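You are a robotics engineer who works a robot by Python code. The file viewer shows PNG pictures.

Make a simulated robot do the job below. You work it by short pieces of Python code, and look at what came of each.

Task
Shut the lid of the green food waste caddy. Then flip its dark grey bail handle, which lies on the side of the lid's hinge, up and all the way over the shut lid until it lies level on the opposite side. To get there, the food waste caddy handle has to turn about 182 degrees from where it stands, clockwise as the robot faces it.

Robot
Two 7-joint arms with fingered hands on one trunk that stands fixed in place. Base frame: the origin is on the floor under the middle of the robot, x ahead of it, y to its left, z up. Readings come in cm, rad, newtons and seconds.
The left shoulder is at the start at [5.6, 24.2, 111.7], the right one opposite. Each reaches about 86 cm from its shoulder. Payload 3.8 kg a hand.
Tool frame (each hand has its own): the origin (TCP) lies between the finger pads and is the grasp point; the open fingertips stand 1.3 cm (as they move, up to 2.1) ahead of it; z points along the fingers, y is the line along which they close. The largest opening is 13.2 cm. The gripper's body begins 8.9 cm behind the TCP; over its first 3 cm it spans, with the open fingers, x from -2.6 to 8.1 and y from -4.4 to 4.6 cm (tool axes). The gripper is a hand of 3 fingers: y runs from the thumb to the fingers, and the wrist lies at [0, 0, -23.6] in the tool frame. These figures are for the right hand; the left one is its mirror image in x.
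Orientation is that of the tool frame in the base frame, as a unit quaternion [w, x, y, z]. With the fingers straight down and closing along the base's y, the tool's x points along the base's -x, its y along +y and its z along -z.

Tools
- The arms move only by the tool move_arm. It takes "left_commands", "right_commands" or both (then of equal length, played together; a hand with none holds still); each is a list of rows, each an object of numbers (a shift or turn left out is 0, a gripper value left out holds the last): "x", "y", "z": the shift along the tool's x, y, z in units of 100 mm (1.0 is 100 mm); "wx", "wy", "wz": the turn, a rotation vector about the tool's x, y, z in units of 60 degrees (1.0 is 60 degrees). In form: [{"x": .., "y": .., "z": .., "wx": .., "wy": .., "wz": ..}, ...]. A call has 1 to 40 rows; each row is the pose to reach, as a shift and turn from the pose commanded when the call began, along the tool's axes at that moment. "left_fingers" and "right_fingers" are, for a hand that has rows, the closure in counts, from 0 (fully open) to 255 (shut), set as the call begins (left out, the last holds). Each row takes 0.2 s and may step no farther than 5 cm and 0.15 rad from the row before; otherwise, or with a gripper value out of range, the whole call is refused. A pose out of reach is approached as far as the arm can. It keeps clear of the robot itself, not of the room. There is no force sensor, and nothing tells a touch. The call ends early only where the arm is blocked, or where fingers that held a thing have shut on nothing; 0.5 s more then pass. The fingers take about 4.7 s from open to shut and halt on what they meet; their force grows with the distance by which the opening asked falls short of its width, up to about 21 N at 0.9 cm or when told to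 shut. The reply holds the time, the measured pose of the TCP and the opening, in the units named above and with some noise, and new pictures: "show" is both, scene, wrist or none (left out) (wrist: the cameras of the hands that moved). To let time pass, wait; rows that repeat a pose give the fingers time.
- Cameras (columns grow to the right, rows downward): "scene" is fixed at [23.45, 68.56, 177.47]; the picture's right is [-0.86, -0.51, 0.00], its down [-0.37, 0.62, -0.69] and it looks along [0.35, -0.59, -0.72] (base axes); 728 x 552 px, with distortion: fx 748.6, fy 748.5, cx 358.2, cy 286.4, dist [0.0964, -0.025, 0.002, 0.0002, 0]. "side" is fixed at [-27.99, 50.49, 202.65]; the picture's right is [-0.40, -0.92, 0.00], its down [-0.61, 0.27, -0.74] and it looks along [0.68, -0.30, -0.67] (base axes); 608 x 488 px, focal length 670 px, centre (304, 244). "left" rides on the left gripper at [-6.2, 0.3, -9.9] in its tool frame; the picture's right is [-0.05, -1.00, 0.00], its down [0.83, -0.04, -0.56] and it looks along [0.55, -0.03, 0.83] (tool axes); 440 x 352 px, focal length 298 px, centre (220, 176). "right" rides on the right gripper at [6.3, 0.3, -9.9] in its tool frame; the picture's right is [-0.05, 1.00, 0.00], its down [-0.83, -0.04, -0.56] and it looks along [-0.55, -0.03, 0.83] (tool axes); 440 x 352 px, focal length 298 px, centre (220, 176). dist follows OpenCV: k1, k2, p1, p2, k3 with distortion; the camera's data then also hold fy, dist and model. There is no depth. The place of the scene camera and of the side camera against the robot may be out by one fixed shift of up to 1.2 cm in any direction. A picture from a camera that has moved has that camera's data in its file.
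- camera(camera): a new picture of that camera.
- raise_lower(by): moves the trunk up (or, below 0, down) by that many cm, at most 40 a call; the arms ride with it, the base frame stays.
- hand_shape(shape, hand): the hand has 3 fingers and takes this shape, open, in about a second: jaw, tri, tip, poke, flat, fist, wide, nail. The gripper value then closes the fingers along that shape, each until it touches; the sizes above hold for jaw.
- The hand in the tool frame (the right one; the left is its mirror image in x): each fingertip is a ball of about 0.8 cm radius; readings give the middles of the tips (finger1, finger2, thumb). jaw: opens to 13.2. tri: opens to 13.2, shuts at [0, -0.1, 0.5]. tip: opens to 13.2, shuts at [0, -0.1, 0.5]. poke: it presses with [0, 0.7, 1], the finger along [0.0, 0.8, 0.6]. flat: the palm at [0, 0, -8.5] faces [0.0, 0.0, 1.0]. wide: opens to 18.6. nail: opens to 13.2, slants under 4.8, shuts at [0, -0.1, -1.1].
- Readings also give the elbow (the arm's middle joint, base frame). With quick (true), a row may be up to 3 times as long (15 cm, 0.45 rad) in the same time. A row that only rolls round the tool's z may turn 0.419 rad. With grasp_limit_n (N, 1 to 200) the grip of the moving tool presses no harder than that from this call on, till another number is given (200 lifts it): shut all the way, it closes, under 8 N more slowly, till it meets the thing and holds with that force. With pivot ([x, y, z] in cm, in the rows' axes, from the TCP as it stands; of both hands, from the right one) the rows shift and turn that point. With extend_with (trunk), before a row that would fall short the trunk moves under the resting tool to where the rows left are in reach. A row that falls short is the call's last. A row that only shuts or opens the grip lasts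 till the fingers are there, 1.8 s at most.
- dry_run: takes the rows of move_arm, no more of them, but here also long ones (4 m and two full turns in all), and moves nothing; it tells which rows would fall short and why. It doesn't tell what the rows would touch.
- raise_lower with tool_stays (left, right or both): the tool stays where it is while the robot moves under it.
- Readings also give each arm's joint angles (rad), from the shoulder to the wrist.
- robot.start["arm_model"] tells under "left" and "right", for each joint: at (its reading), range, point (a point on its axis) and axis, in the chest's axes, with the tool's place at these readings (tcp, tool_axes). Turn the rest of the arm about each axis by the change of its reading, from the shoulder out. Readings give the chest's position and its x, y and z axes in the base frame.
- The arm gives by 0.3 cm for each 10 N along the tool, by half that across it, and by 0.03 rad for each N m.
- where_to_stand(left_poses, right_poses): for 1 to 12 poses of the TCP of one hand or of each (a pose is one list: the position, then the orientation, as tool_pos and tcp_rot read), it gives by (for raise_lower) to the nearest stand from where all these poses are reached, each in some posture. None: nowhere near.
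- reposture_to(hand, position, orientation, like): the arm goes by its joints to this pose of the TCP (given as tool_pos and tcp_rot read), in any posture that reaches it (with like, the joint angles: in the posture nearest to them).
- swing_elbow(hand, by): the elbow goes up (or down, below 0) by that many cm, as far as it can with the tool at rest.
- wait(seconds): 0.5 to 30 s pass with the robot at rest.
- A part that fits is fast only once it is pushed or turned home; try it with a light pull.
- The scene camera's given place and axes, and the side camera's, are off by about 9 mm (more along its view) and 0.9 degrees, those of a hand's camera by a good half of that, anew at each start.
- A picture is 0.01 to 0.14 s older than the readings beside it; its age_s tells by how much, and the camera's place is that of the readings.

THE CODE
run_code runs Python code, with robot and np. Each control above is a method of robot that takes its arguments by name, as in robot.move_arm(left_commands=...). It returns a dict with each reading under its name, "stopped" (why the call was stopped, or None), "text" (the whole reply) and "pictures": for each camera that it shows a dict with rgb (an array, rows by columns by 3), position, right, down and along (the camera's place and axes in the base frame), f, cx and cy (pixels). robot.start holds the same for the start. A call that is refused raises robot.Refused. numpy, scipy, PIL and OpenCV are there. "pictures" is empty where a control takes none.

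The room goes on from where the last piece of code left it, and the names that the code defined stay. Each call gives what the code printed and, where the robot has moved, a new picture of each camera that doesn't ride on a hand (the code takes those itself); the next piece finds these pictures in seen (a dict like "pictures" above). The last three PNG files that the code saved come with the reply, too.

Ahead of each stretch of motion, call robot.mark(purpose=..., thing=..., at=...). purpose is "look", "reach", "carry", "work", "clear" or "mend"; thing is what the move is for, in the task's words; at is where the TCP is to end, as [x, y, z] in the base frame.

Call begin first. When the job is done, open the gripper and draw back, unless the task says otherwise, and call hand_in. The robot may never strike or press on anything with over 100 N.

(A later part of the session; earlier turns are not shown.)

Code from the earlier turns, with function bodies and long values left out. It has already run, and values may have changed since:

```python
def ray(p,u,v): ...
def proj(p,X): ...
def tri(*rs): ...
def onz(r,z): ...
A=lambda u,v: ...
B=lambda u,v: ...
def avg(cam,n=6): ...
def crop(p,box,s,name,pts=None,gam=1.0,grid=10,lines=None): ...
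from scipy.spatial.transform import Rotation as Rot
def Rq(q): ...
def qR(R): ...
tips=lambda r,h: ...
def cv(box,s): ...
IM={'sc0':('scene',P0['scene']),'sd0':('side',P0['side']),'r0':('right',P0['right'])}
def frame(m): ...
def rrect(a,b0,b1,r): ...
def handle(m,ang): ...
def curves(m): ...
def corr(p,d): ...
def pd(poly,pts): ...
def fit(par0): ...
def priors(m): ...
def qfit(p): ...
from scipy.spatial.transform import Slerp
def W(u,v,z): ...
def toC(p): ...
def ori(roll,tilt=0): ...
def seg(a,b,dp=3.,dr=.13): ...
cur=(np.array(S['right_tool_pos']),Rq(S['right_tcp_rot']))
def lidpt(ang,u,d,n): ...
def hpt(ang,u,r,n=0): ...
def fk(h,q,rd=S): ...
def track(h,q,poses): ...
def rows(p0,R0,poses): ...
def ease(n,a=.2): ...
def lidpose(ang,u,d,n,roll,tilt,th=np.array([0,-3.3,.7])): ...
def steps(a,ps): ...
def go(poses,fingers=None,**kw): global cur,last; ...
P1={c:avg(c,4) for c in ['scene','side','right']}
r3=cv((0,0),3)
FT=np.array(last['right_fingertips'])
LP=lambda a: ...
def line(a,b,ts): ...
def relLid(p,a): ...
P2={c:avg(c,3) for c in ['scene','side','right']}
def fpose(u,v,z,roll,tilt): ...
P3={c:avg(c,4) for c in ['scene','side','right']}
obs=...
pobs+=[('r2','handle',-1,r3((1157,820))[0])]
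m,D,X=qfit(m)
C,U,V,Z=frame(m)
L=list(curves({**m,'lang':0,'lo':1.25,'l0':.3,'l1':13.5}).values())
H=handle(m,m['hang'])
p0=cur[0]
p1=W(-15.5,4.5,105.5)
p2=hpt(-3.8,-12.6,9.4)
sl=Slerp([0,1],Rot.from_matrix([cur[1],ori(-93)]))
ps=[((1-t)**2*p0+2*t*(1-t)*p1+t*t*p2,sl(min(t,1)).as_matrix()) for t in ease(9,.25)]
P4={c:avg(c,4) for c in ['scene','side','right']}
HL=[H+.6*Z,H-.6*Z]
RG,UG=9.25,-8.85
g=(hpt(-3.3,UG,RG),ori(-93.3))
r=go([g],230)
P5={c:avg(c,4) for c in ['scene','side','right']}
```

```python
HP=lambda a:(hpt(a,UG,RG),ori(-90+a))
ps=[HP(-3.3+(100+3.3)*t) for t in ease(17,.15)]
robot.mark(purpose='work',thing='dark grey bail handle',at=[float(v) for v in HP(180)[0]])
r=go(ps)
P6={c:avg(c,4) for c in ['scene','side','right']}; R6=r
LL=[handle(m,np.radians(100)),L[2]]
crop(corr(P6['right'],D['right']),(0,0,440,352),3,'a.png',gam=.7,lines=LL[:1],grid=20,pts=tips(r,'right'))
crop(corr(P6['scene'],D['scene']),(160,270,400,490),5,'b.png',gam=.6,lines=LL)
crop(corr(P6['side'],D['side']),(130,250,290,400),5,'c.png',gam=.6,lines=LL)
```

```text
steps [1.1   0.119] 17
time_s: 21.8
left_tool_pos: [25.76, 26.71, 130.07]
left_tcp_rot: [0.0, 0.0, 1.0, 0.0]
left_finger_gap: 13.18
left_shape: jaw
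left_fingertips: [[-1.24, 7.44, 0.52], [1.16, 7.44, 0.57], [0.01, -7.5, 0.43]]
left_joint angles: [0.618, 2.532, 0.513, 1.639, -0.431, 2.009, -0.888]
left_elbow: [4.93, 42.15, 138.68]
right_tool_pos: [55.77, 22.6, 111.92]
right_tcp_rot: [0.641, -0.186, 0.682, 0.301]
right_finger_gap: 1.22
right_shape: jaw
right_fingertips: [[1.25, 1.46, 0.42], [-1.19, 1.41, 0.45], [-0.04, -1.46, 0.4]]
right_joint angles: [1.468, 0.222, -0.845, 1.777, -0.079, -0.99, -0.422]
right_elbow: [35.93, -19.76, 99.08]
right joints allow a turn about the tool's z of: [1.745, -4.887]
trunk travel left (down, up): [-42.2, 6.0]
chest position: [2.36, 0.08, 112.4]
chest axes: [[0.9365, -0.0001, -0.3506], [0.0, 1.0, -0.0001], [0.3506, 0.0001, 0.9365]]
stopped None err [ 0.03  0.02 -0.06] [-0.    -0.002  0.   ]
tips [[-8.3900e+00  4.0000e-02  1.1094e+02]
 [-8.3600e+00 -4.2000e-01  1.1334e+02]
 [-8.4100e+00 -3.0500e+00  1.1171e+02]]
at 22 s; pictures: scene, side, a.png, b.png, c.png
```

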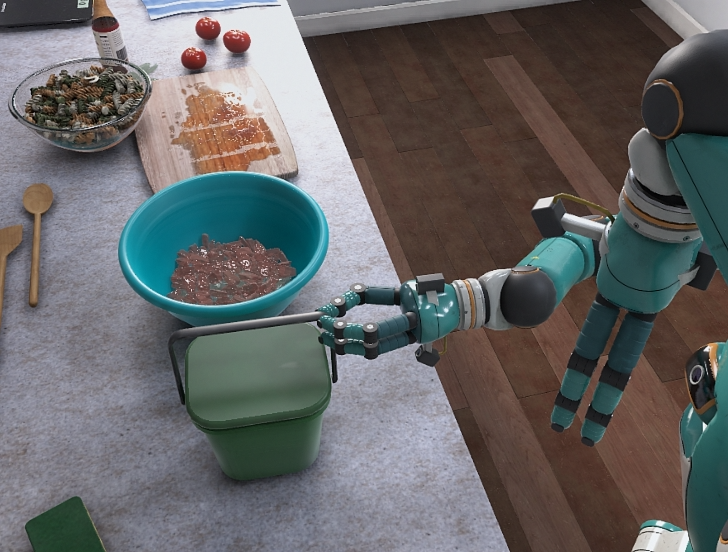

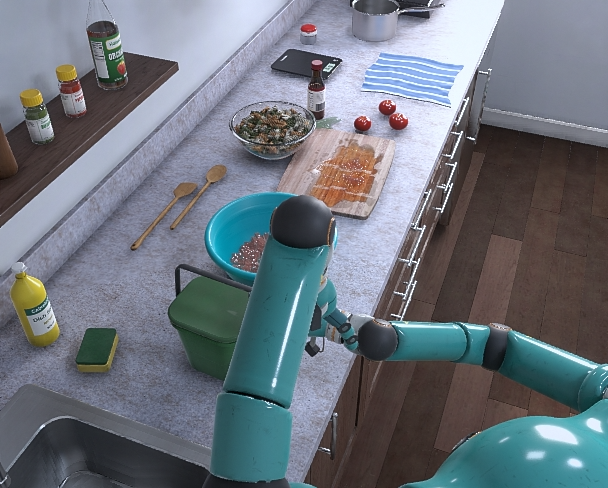

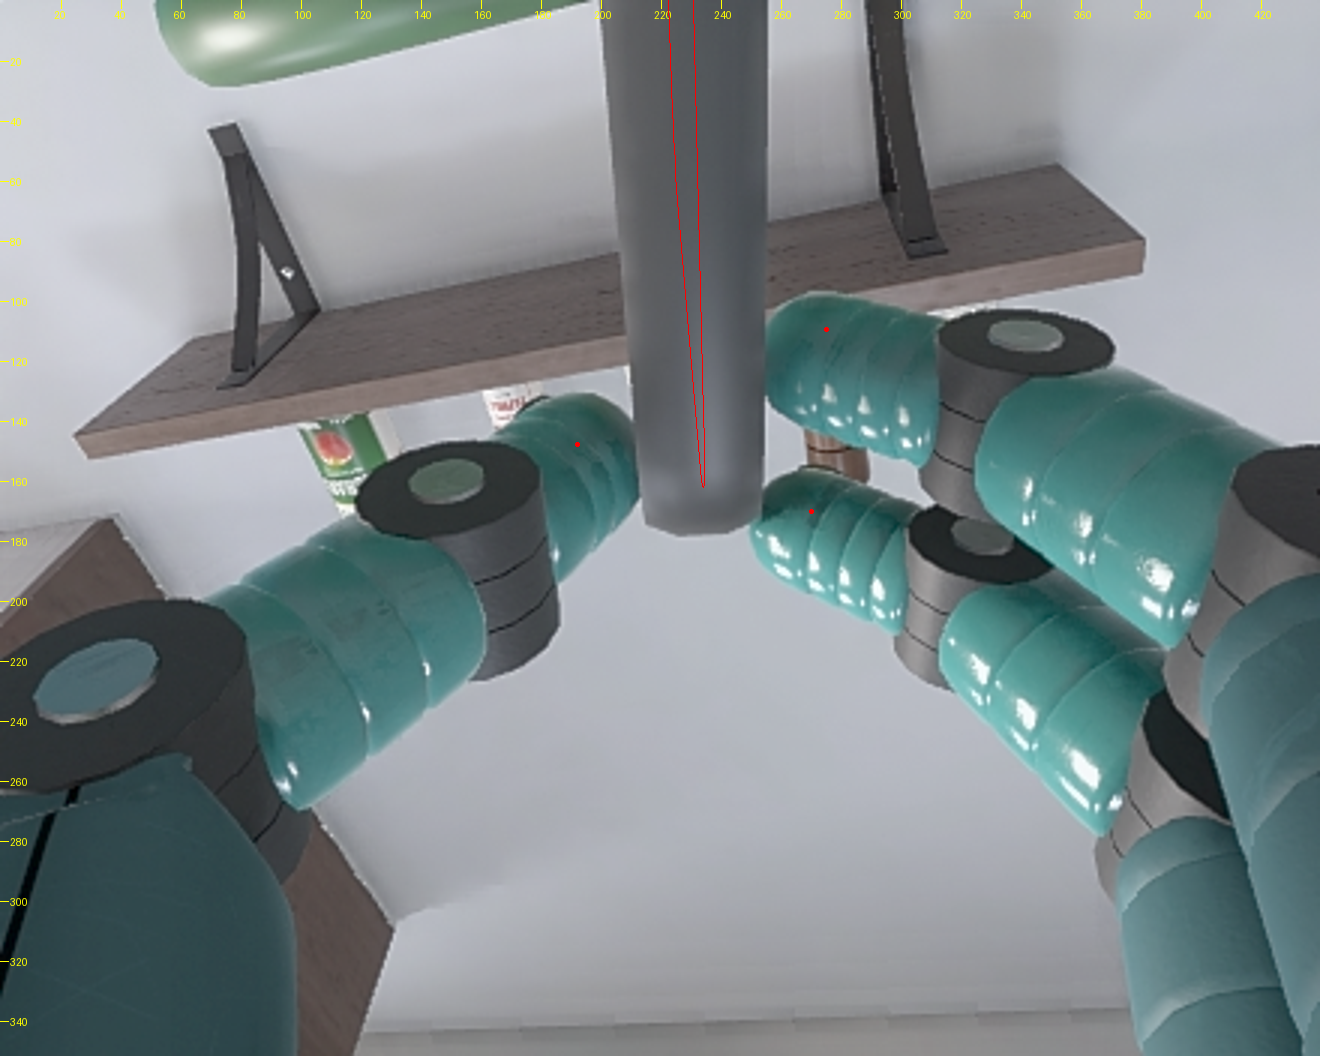

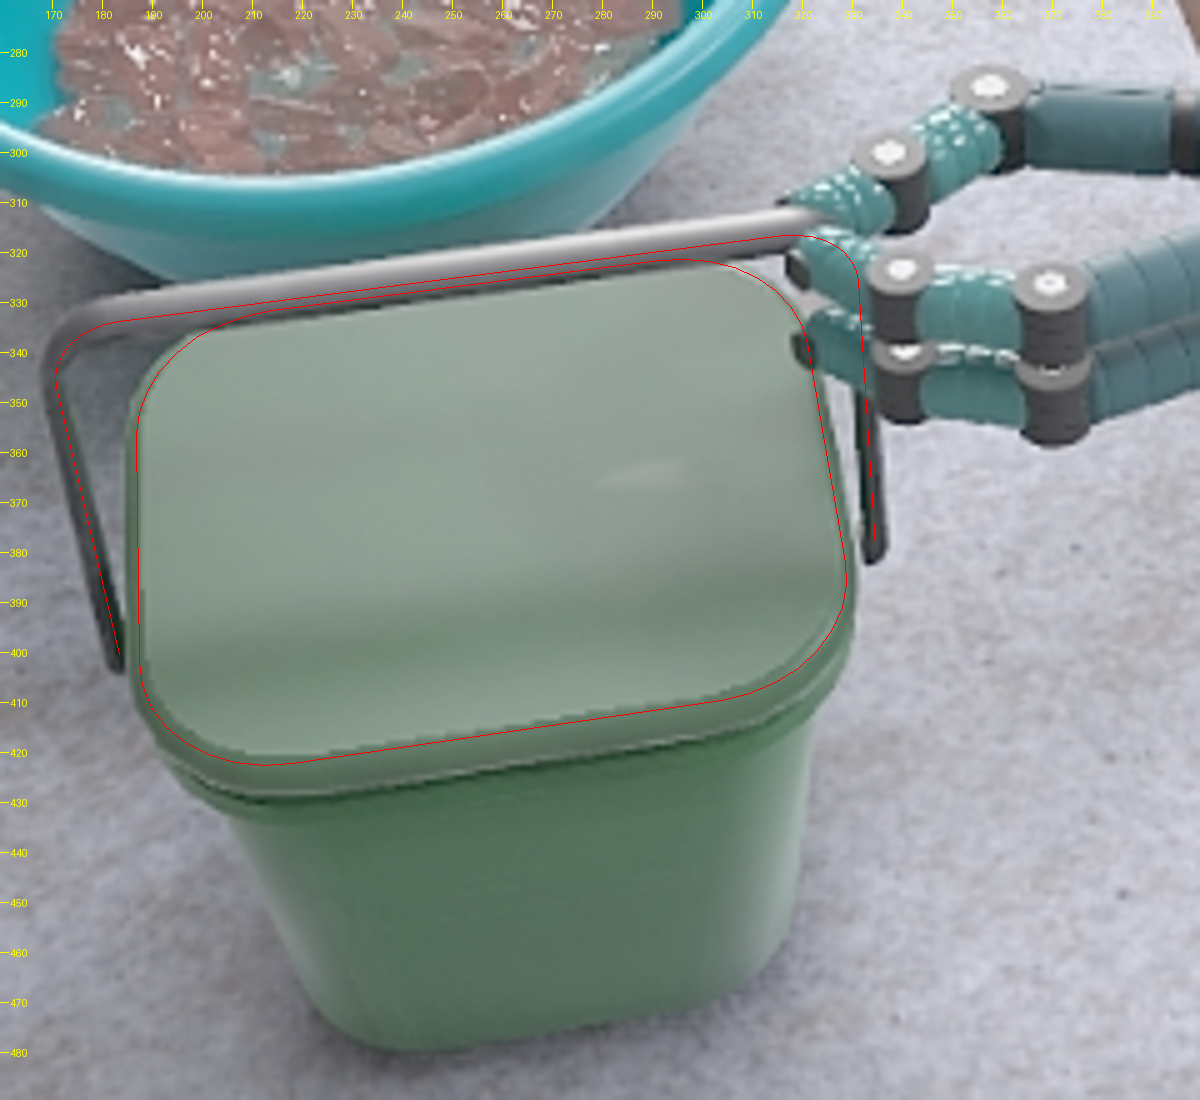

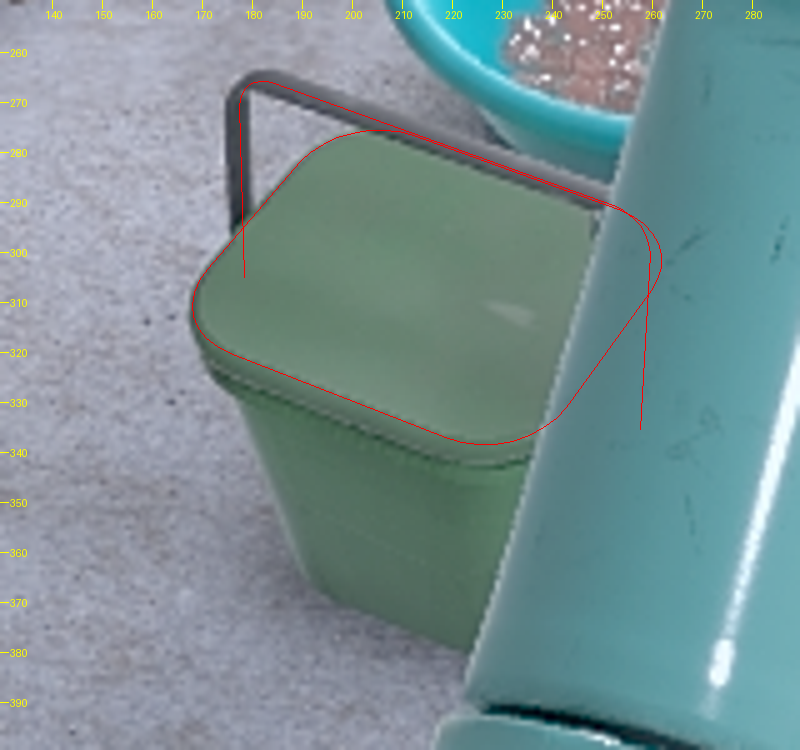

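```python
ps=[HP(100+(179.5-100)*t) for t in ease(14,.2)]
dr=robot.dry_run(right_commands=rows(*cur,ps)); print(dr['text'])
if 'every row' in dr['text']:
    robot.mark(purpose='work',thing='dark grey bail handle',at=[float(v) for v in ps[-1][0]])
    r=go(ps)
    P7={c:avg(c,4) for c in ['scene','side','right']}; R7=r
    LL=[handle(m,np.radians(180)),L[2]]
    crop(corr(P7['right'],D['right']),(0,0,440,352),3,'a.png',gam=.7,lines=LL[:1],grid=20,pts=tips(r,'right'))
    crop(corr(P7['scene'],D['scene']),(160,270,400,490),5,'b.png',gam=.6,lines=LL)
    crop(corr(P7['side'],D['side']),(130,250,290,400),5,'c.png',gam=.6,lines=LL)
```

```text
every row is in reach
right fingertips at the last pose, as now bent (base frame): [[60.3, 18.0, 104.5], [61.8, 16.2, 104.4], [61.0, 17.0, 101.5]]
steps [1.071 0.116] 14
time_s: 24.9
left_tool_pos: [25.76, 26.7, 130.07]
left_tcp_rot: [0.0, 0.0, 1.0, 0.0]
left_finger_gap: 13.18
left_shape: jaw
left_fingertips: [[-1.24, 7.44, 0.52], [1.16, 7.44, 0.57], [0.01, -7.5, 0.43]]
left_joint angles: [0.62, 2.532, 0.513, 1.639, -0.431, 2.011, -0.888]
left_elbow: [4.93, 42.15, 138.68]
right_tool_pos: [60.74, 16.81, 102.89]
right_tcp_rot: [0.299, 0.293, 0.644, 0.64]
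right_finger_gap: 1.22
right_shape: jaw
right_fingertips: [[1.25, 1.46, 0.42], [-1.19, 1.41, 0.45], [-0.04, -1.46, 0.4]]
right_joint angles: [1.002, -0.031, -0.428, 1.702, 0.072, -0.677, 0.18]
right_elbow: [25.68, -16.84, 86.77]
right joints allow a turn about the tool's z of: [0.698, -5.934]
trunk travel left (down, up): [-42.2, 6.0]
chest position: [2.37, 0.07, 112.37]
chest axes: [[0.9362, 0.0, -0.3516], [0.0, 1.0, 0.0], [0.3516, 0.0, 0.9362]]
stopped None err [ 0.05  0.06 -0.07] [-0.002  0.     0.002]
tips [[ -8.36  -7.97 104.34]
 [ -8.32 -10.41 104.31]
 [ -8.38  -9.29 101.43]]
at 25 s; pictures: scene, side, a.png, b.png, c.png
```

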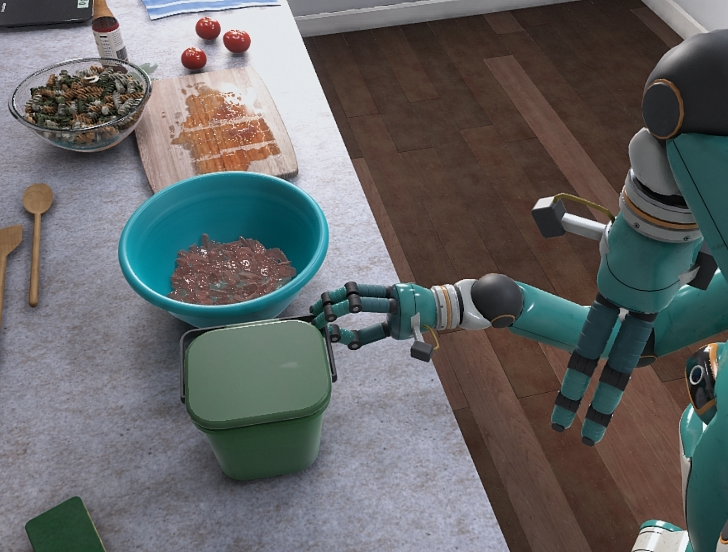

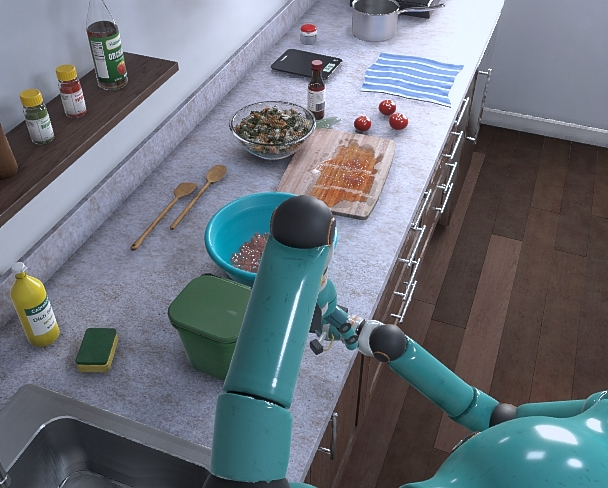

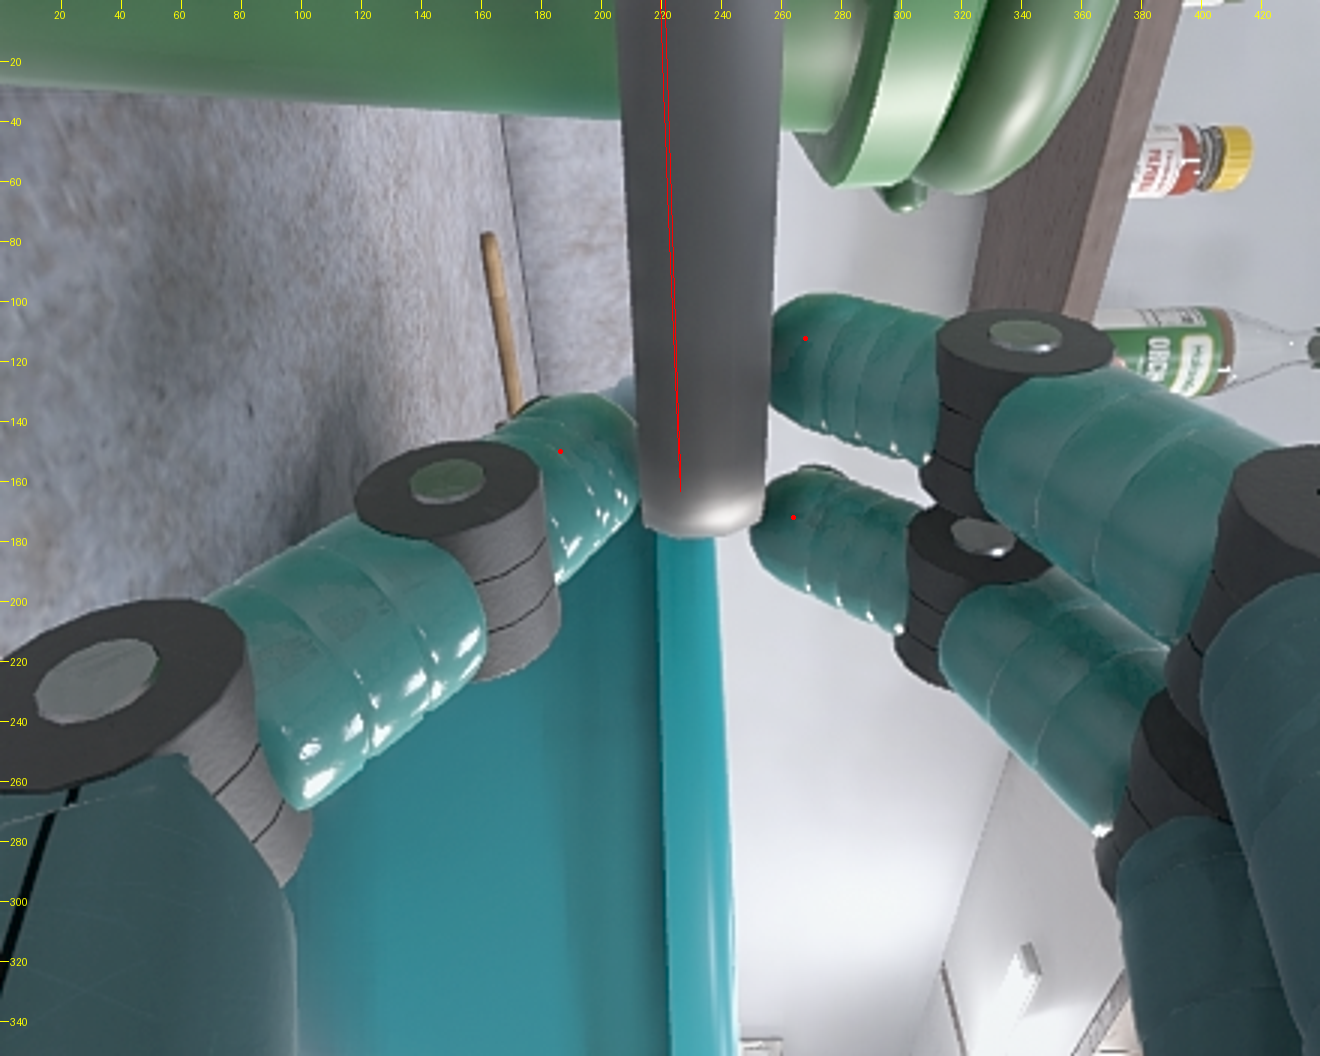

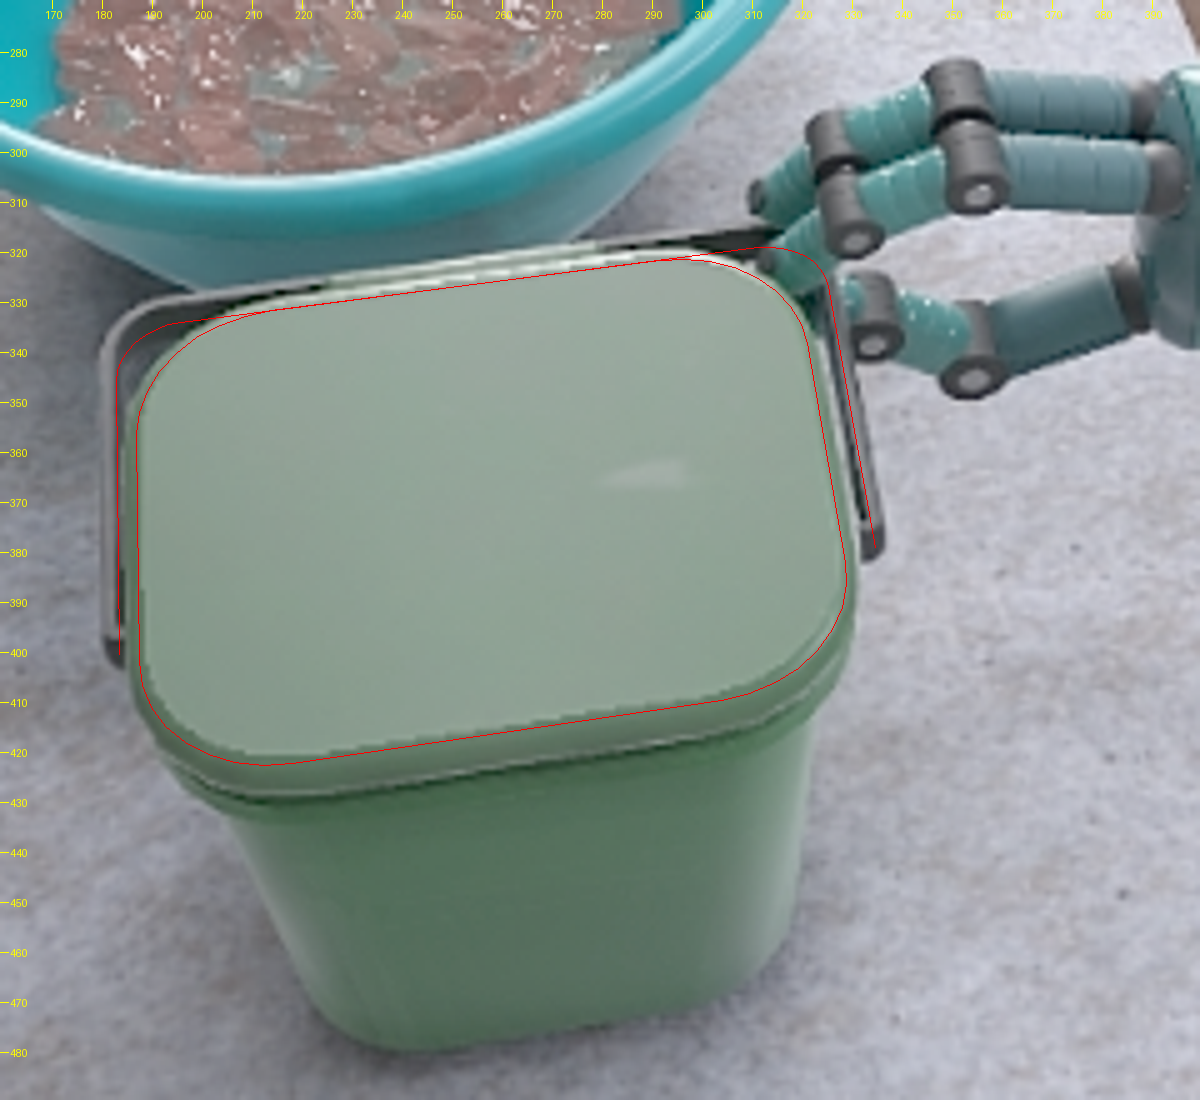

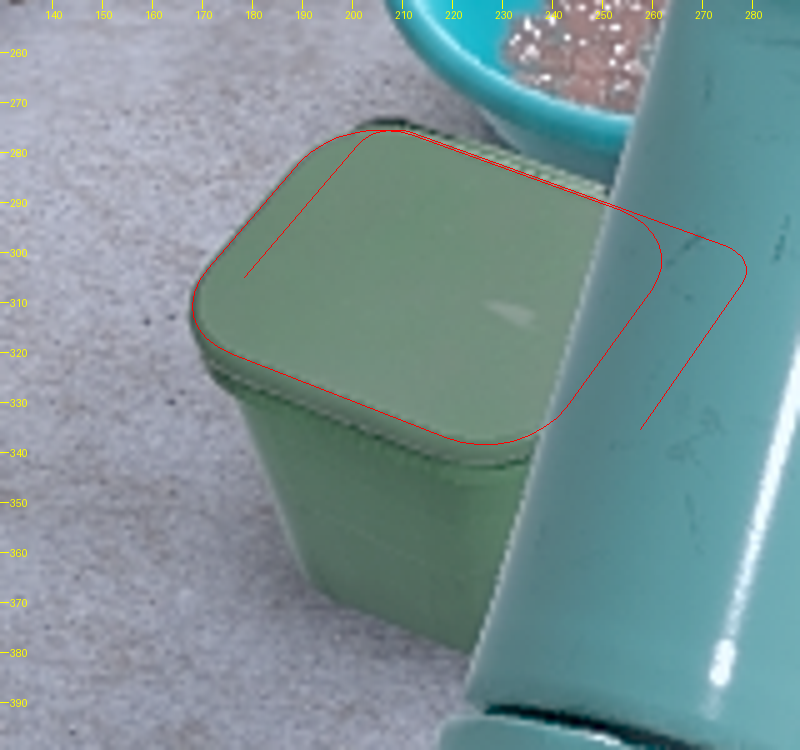

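```python
p0=cur[0]; pa=p0-7*U; pb=p0-11*U+1*Z-1*V; p2=p0-14*U+7*Z-3*V
ts=np.r_[0.002,0.008,0.02,0.02+0.98*ease(11,.3)]
ps=[((1-t)**3*p0+3*t*(1-t)**2*pa+3*t*t*(1-t)*pb+t**3*p2,cur[1]) for t in ts]
dr=robot.dry_run(right_commands=rows(*cur,ps)); print(dr['text'])
if 'every row' in dr['text']:
    robot.mark(purpose='clear',thing='dark grey bail handle',at=[float(v) for v in p2])
    r=go(ps,0)
    P8={c:avg(c,4) for c in ['scene','side','right']}; R8=r
    crop(corr(P8['right'],D['right']),(0,0,440,352),3,'a.png',gam=.7,lines=[handle(m,np.radians(a)) for a in (180,190)],grid=20)
    crop(corr(P8['scene'],D['scene']),(160,270,400,490),5,'b.png',gam=.6,lines=LL)
    crop(corr(P8['side'],D['side']),(130,250,290,400),5,'c.png',gam=.6,lines=LL)
```

```text
every row is in reach
right fingertips at the last pose, as now bent (base frame): [[51.6, 6.7, 111.4], [53.1, 4.8, 111.4], [52.3, 5.7, 108.5]]
steps [1.9 0. ] 14
time_s: 29.8
left_tool_pos: [25.76, 26.7, 130.07]
left_tcp_rot: [0.0, 0.0, 1.0, 0.0]
left_finger_gap: 13.18
left_shape: jaw
left_fingertips: [[-1.24, 7.44, 0.52], [1.16, 7.44, 0.57], [0.01, -7.5, 0.43]]
left_joint angles: [0.62, 2.532, 0.513, 1.639, -0.431, 2.011, -0.888]
left_elbow: [4.93, 42.15, 138.68]
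right_tool_pos: [52.01, 5.46, 109.95]
right_tcp_rot: [0.299, 0.293, 0.645, 0.64]
right_finger_gap: 13.09
right_shape: jaw
right_fingertips: [[1.28, 7.39, 0.55], [-1.3, 7.36, 0.5], [-0.01, -7.57, 0.39]]
right_joint angles: [0.901, 0.154, -0.333, 2.283, 0.236, -1.098, 0.194]
right_elbow: [24.57, -23.77, 85.53]
right joints allow a turn about the tool's z of: [0.873, -5.934]
trunk travel left (down, up): [-42.2, 6.0]
chest position: [2.37, 0.06, 112.37]
chest axes: [[0.9362, 0.0, -0.3516], [0.0, 1.0, 0.0001], [0.3516, 0.0, 0.9362]]
stopped None err [ 0.04  0.06 -0.01] [-0.003  0.001  0.002]
tips [[-22.21 -10.86 117.32]
 [-22.26 -13.44 117.32]
 [-22.41 -12.31 102.38]]
at 30 s; pictures: scene, side, a.png, b.png, c.png
```

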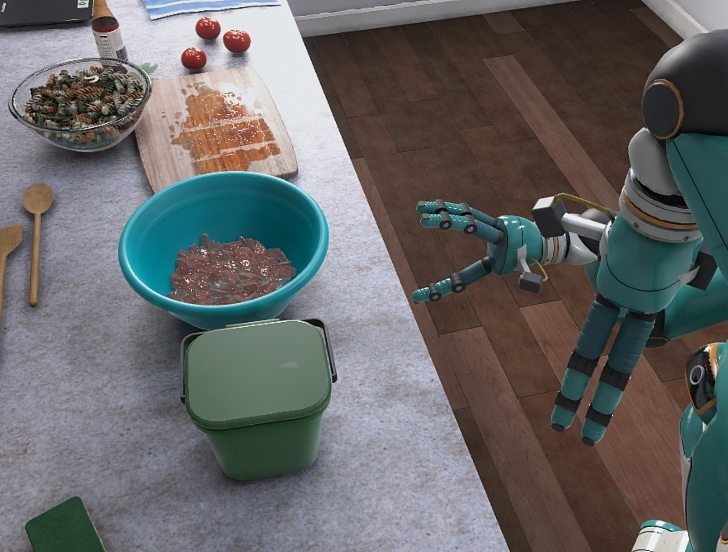

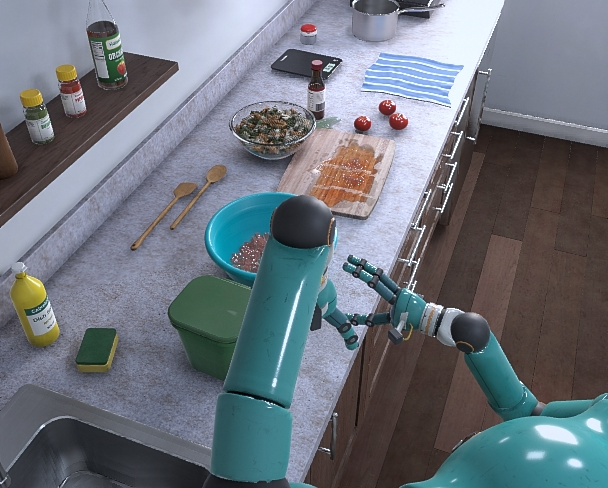

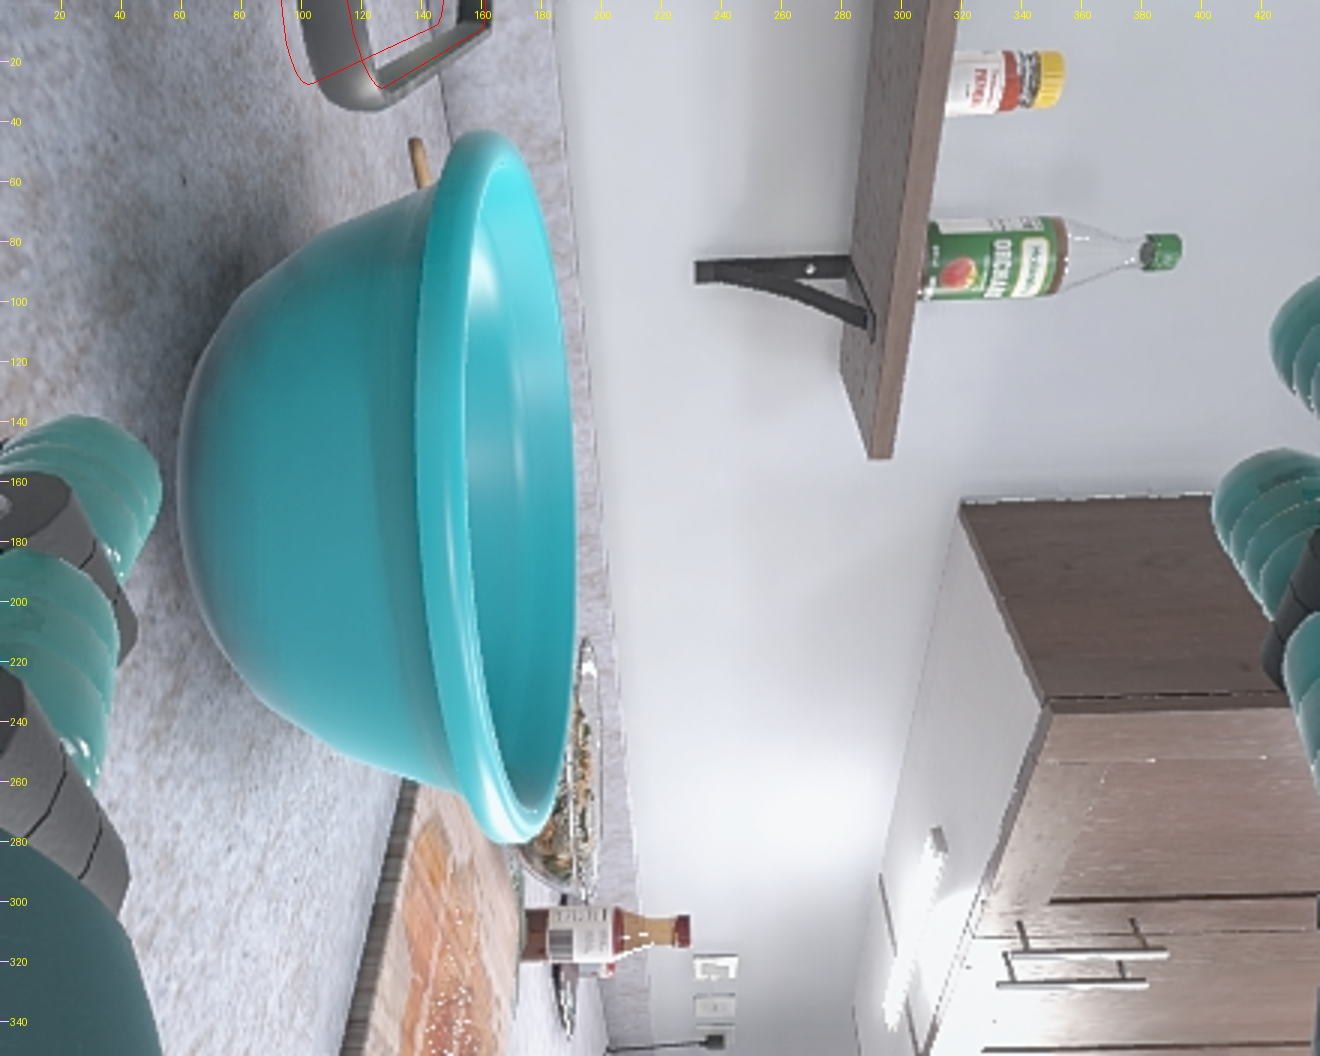

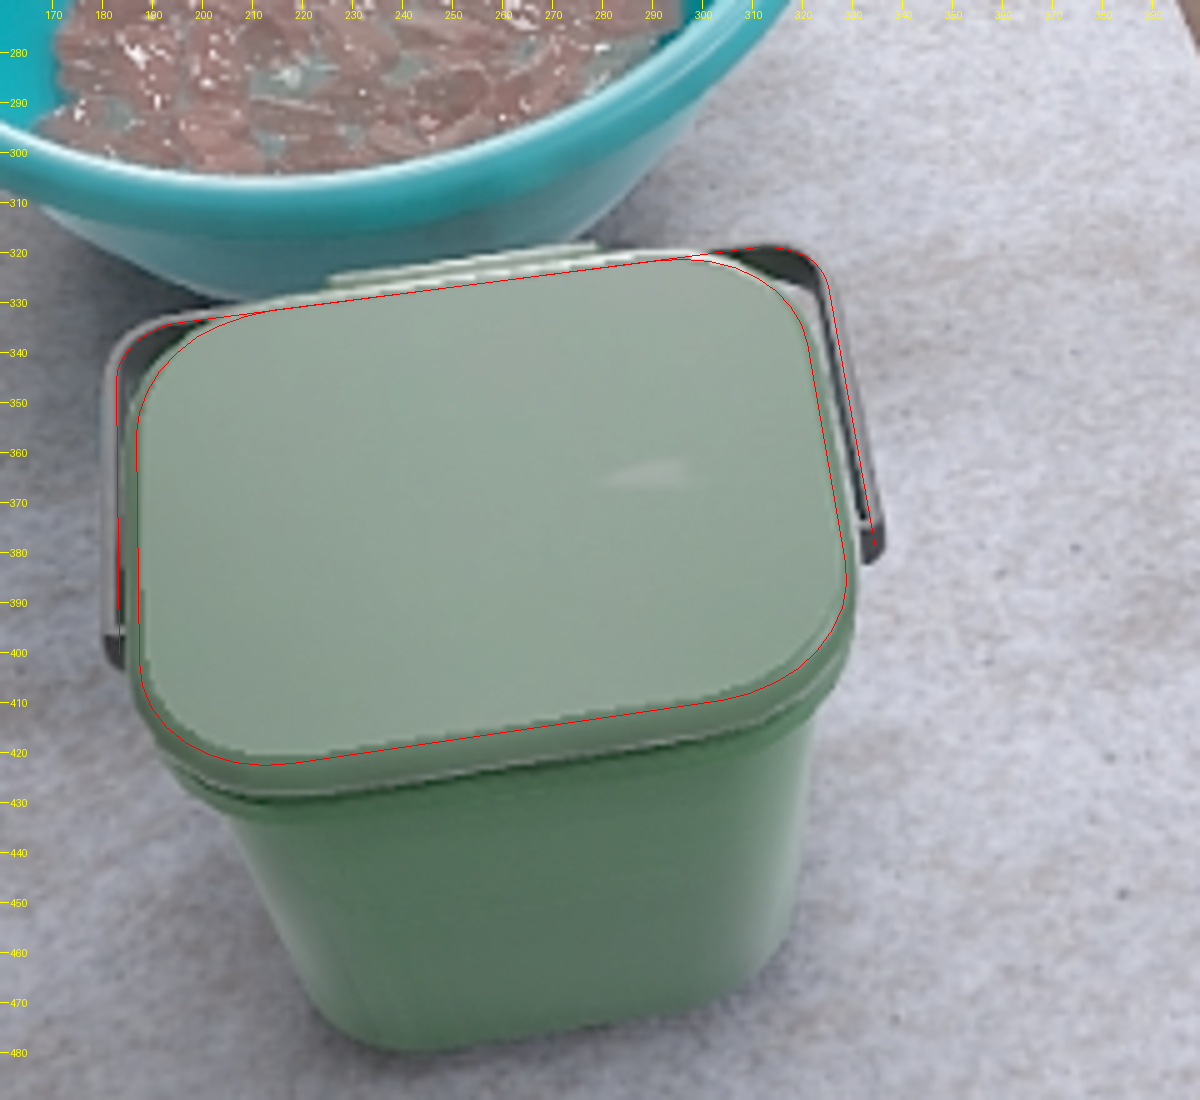

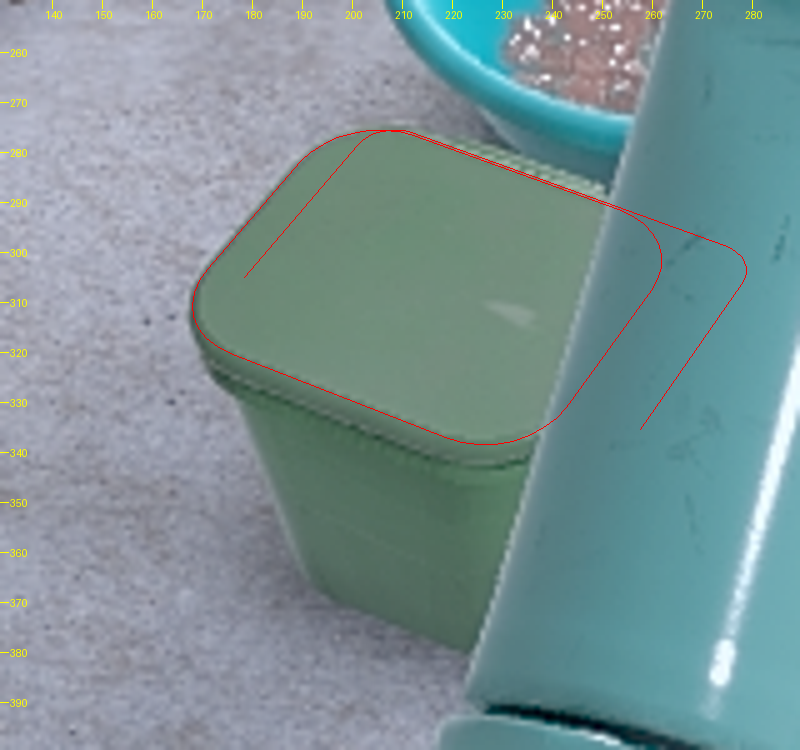

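Request:
hand_in()

```text
Handed in.
```

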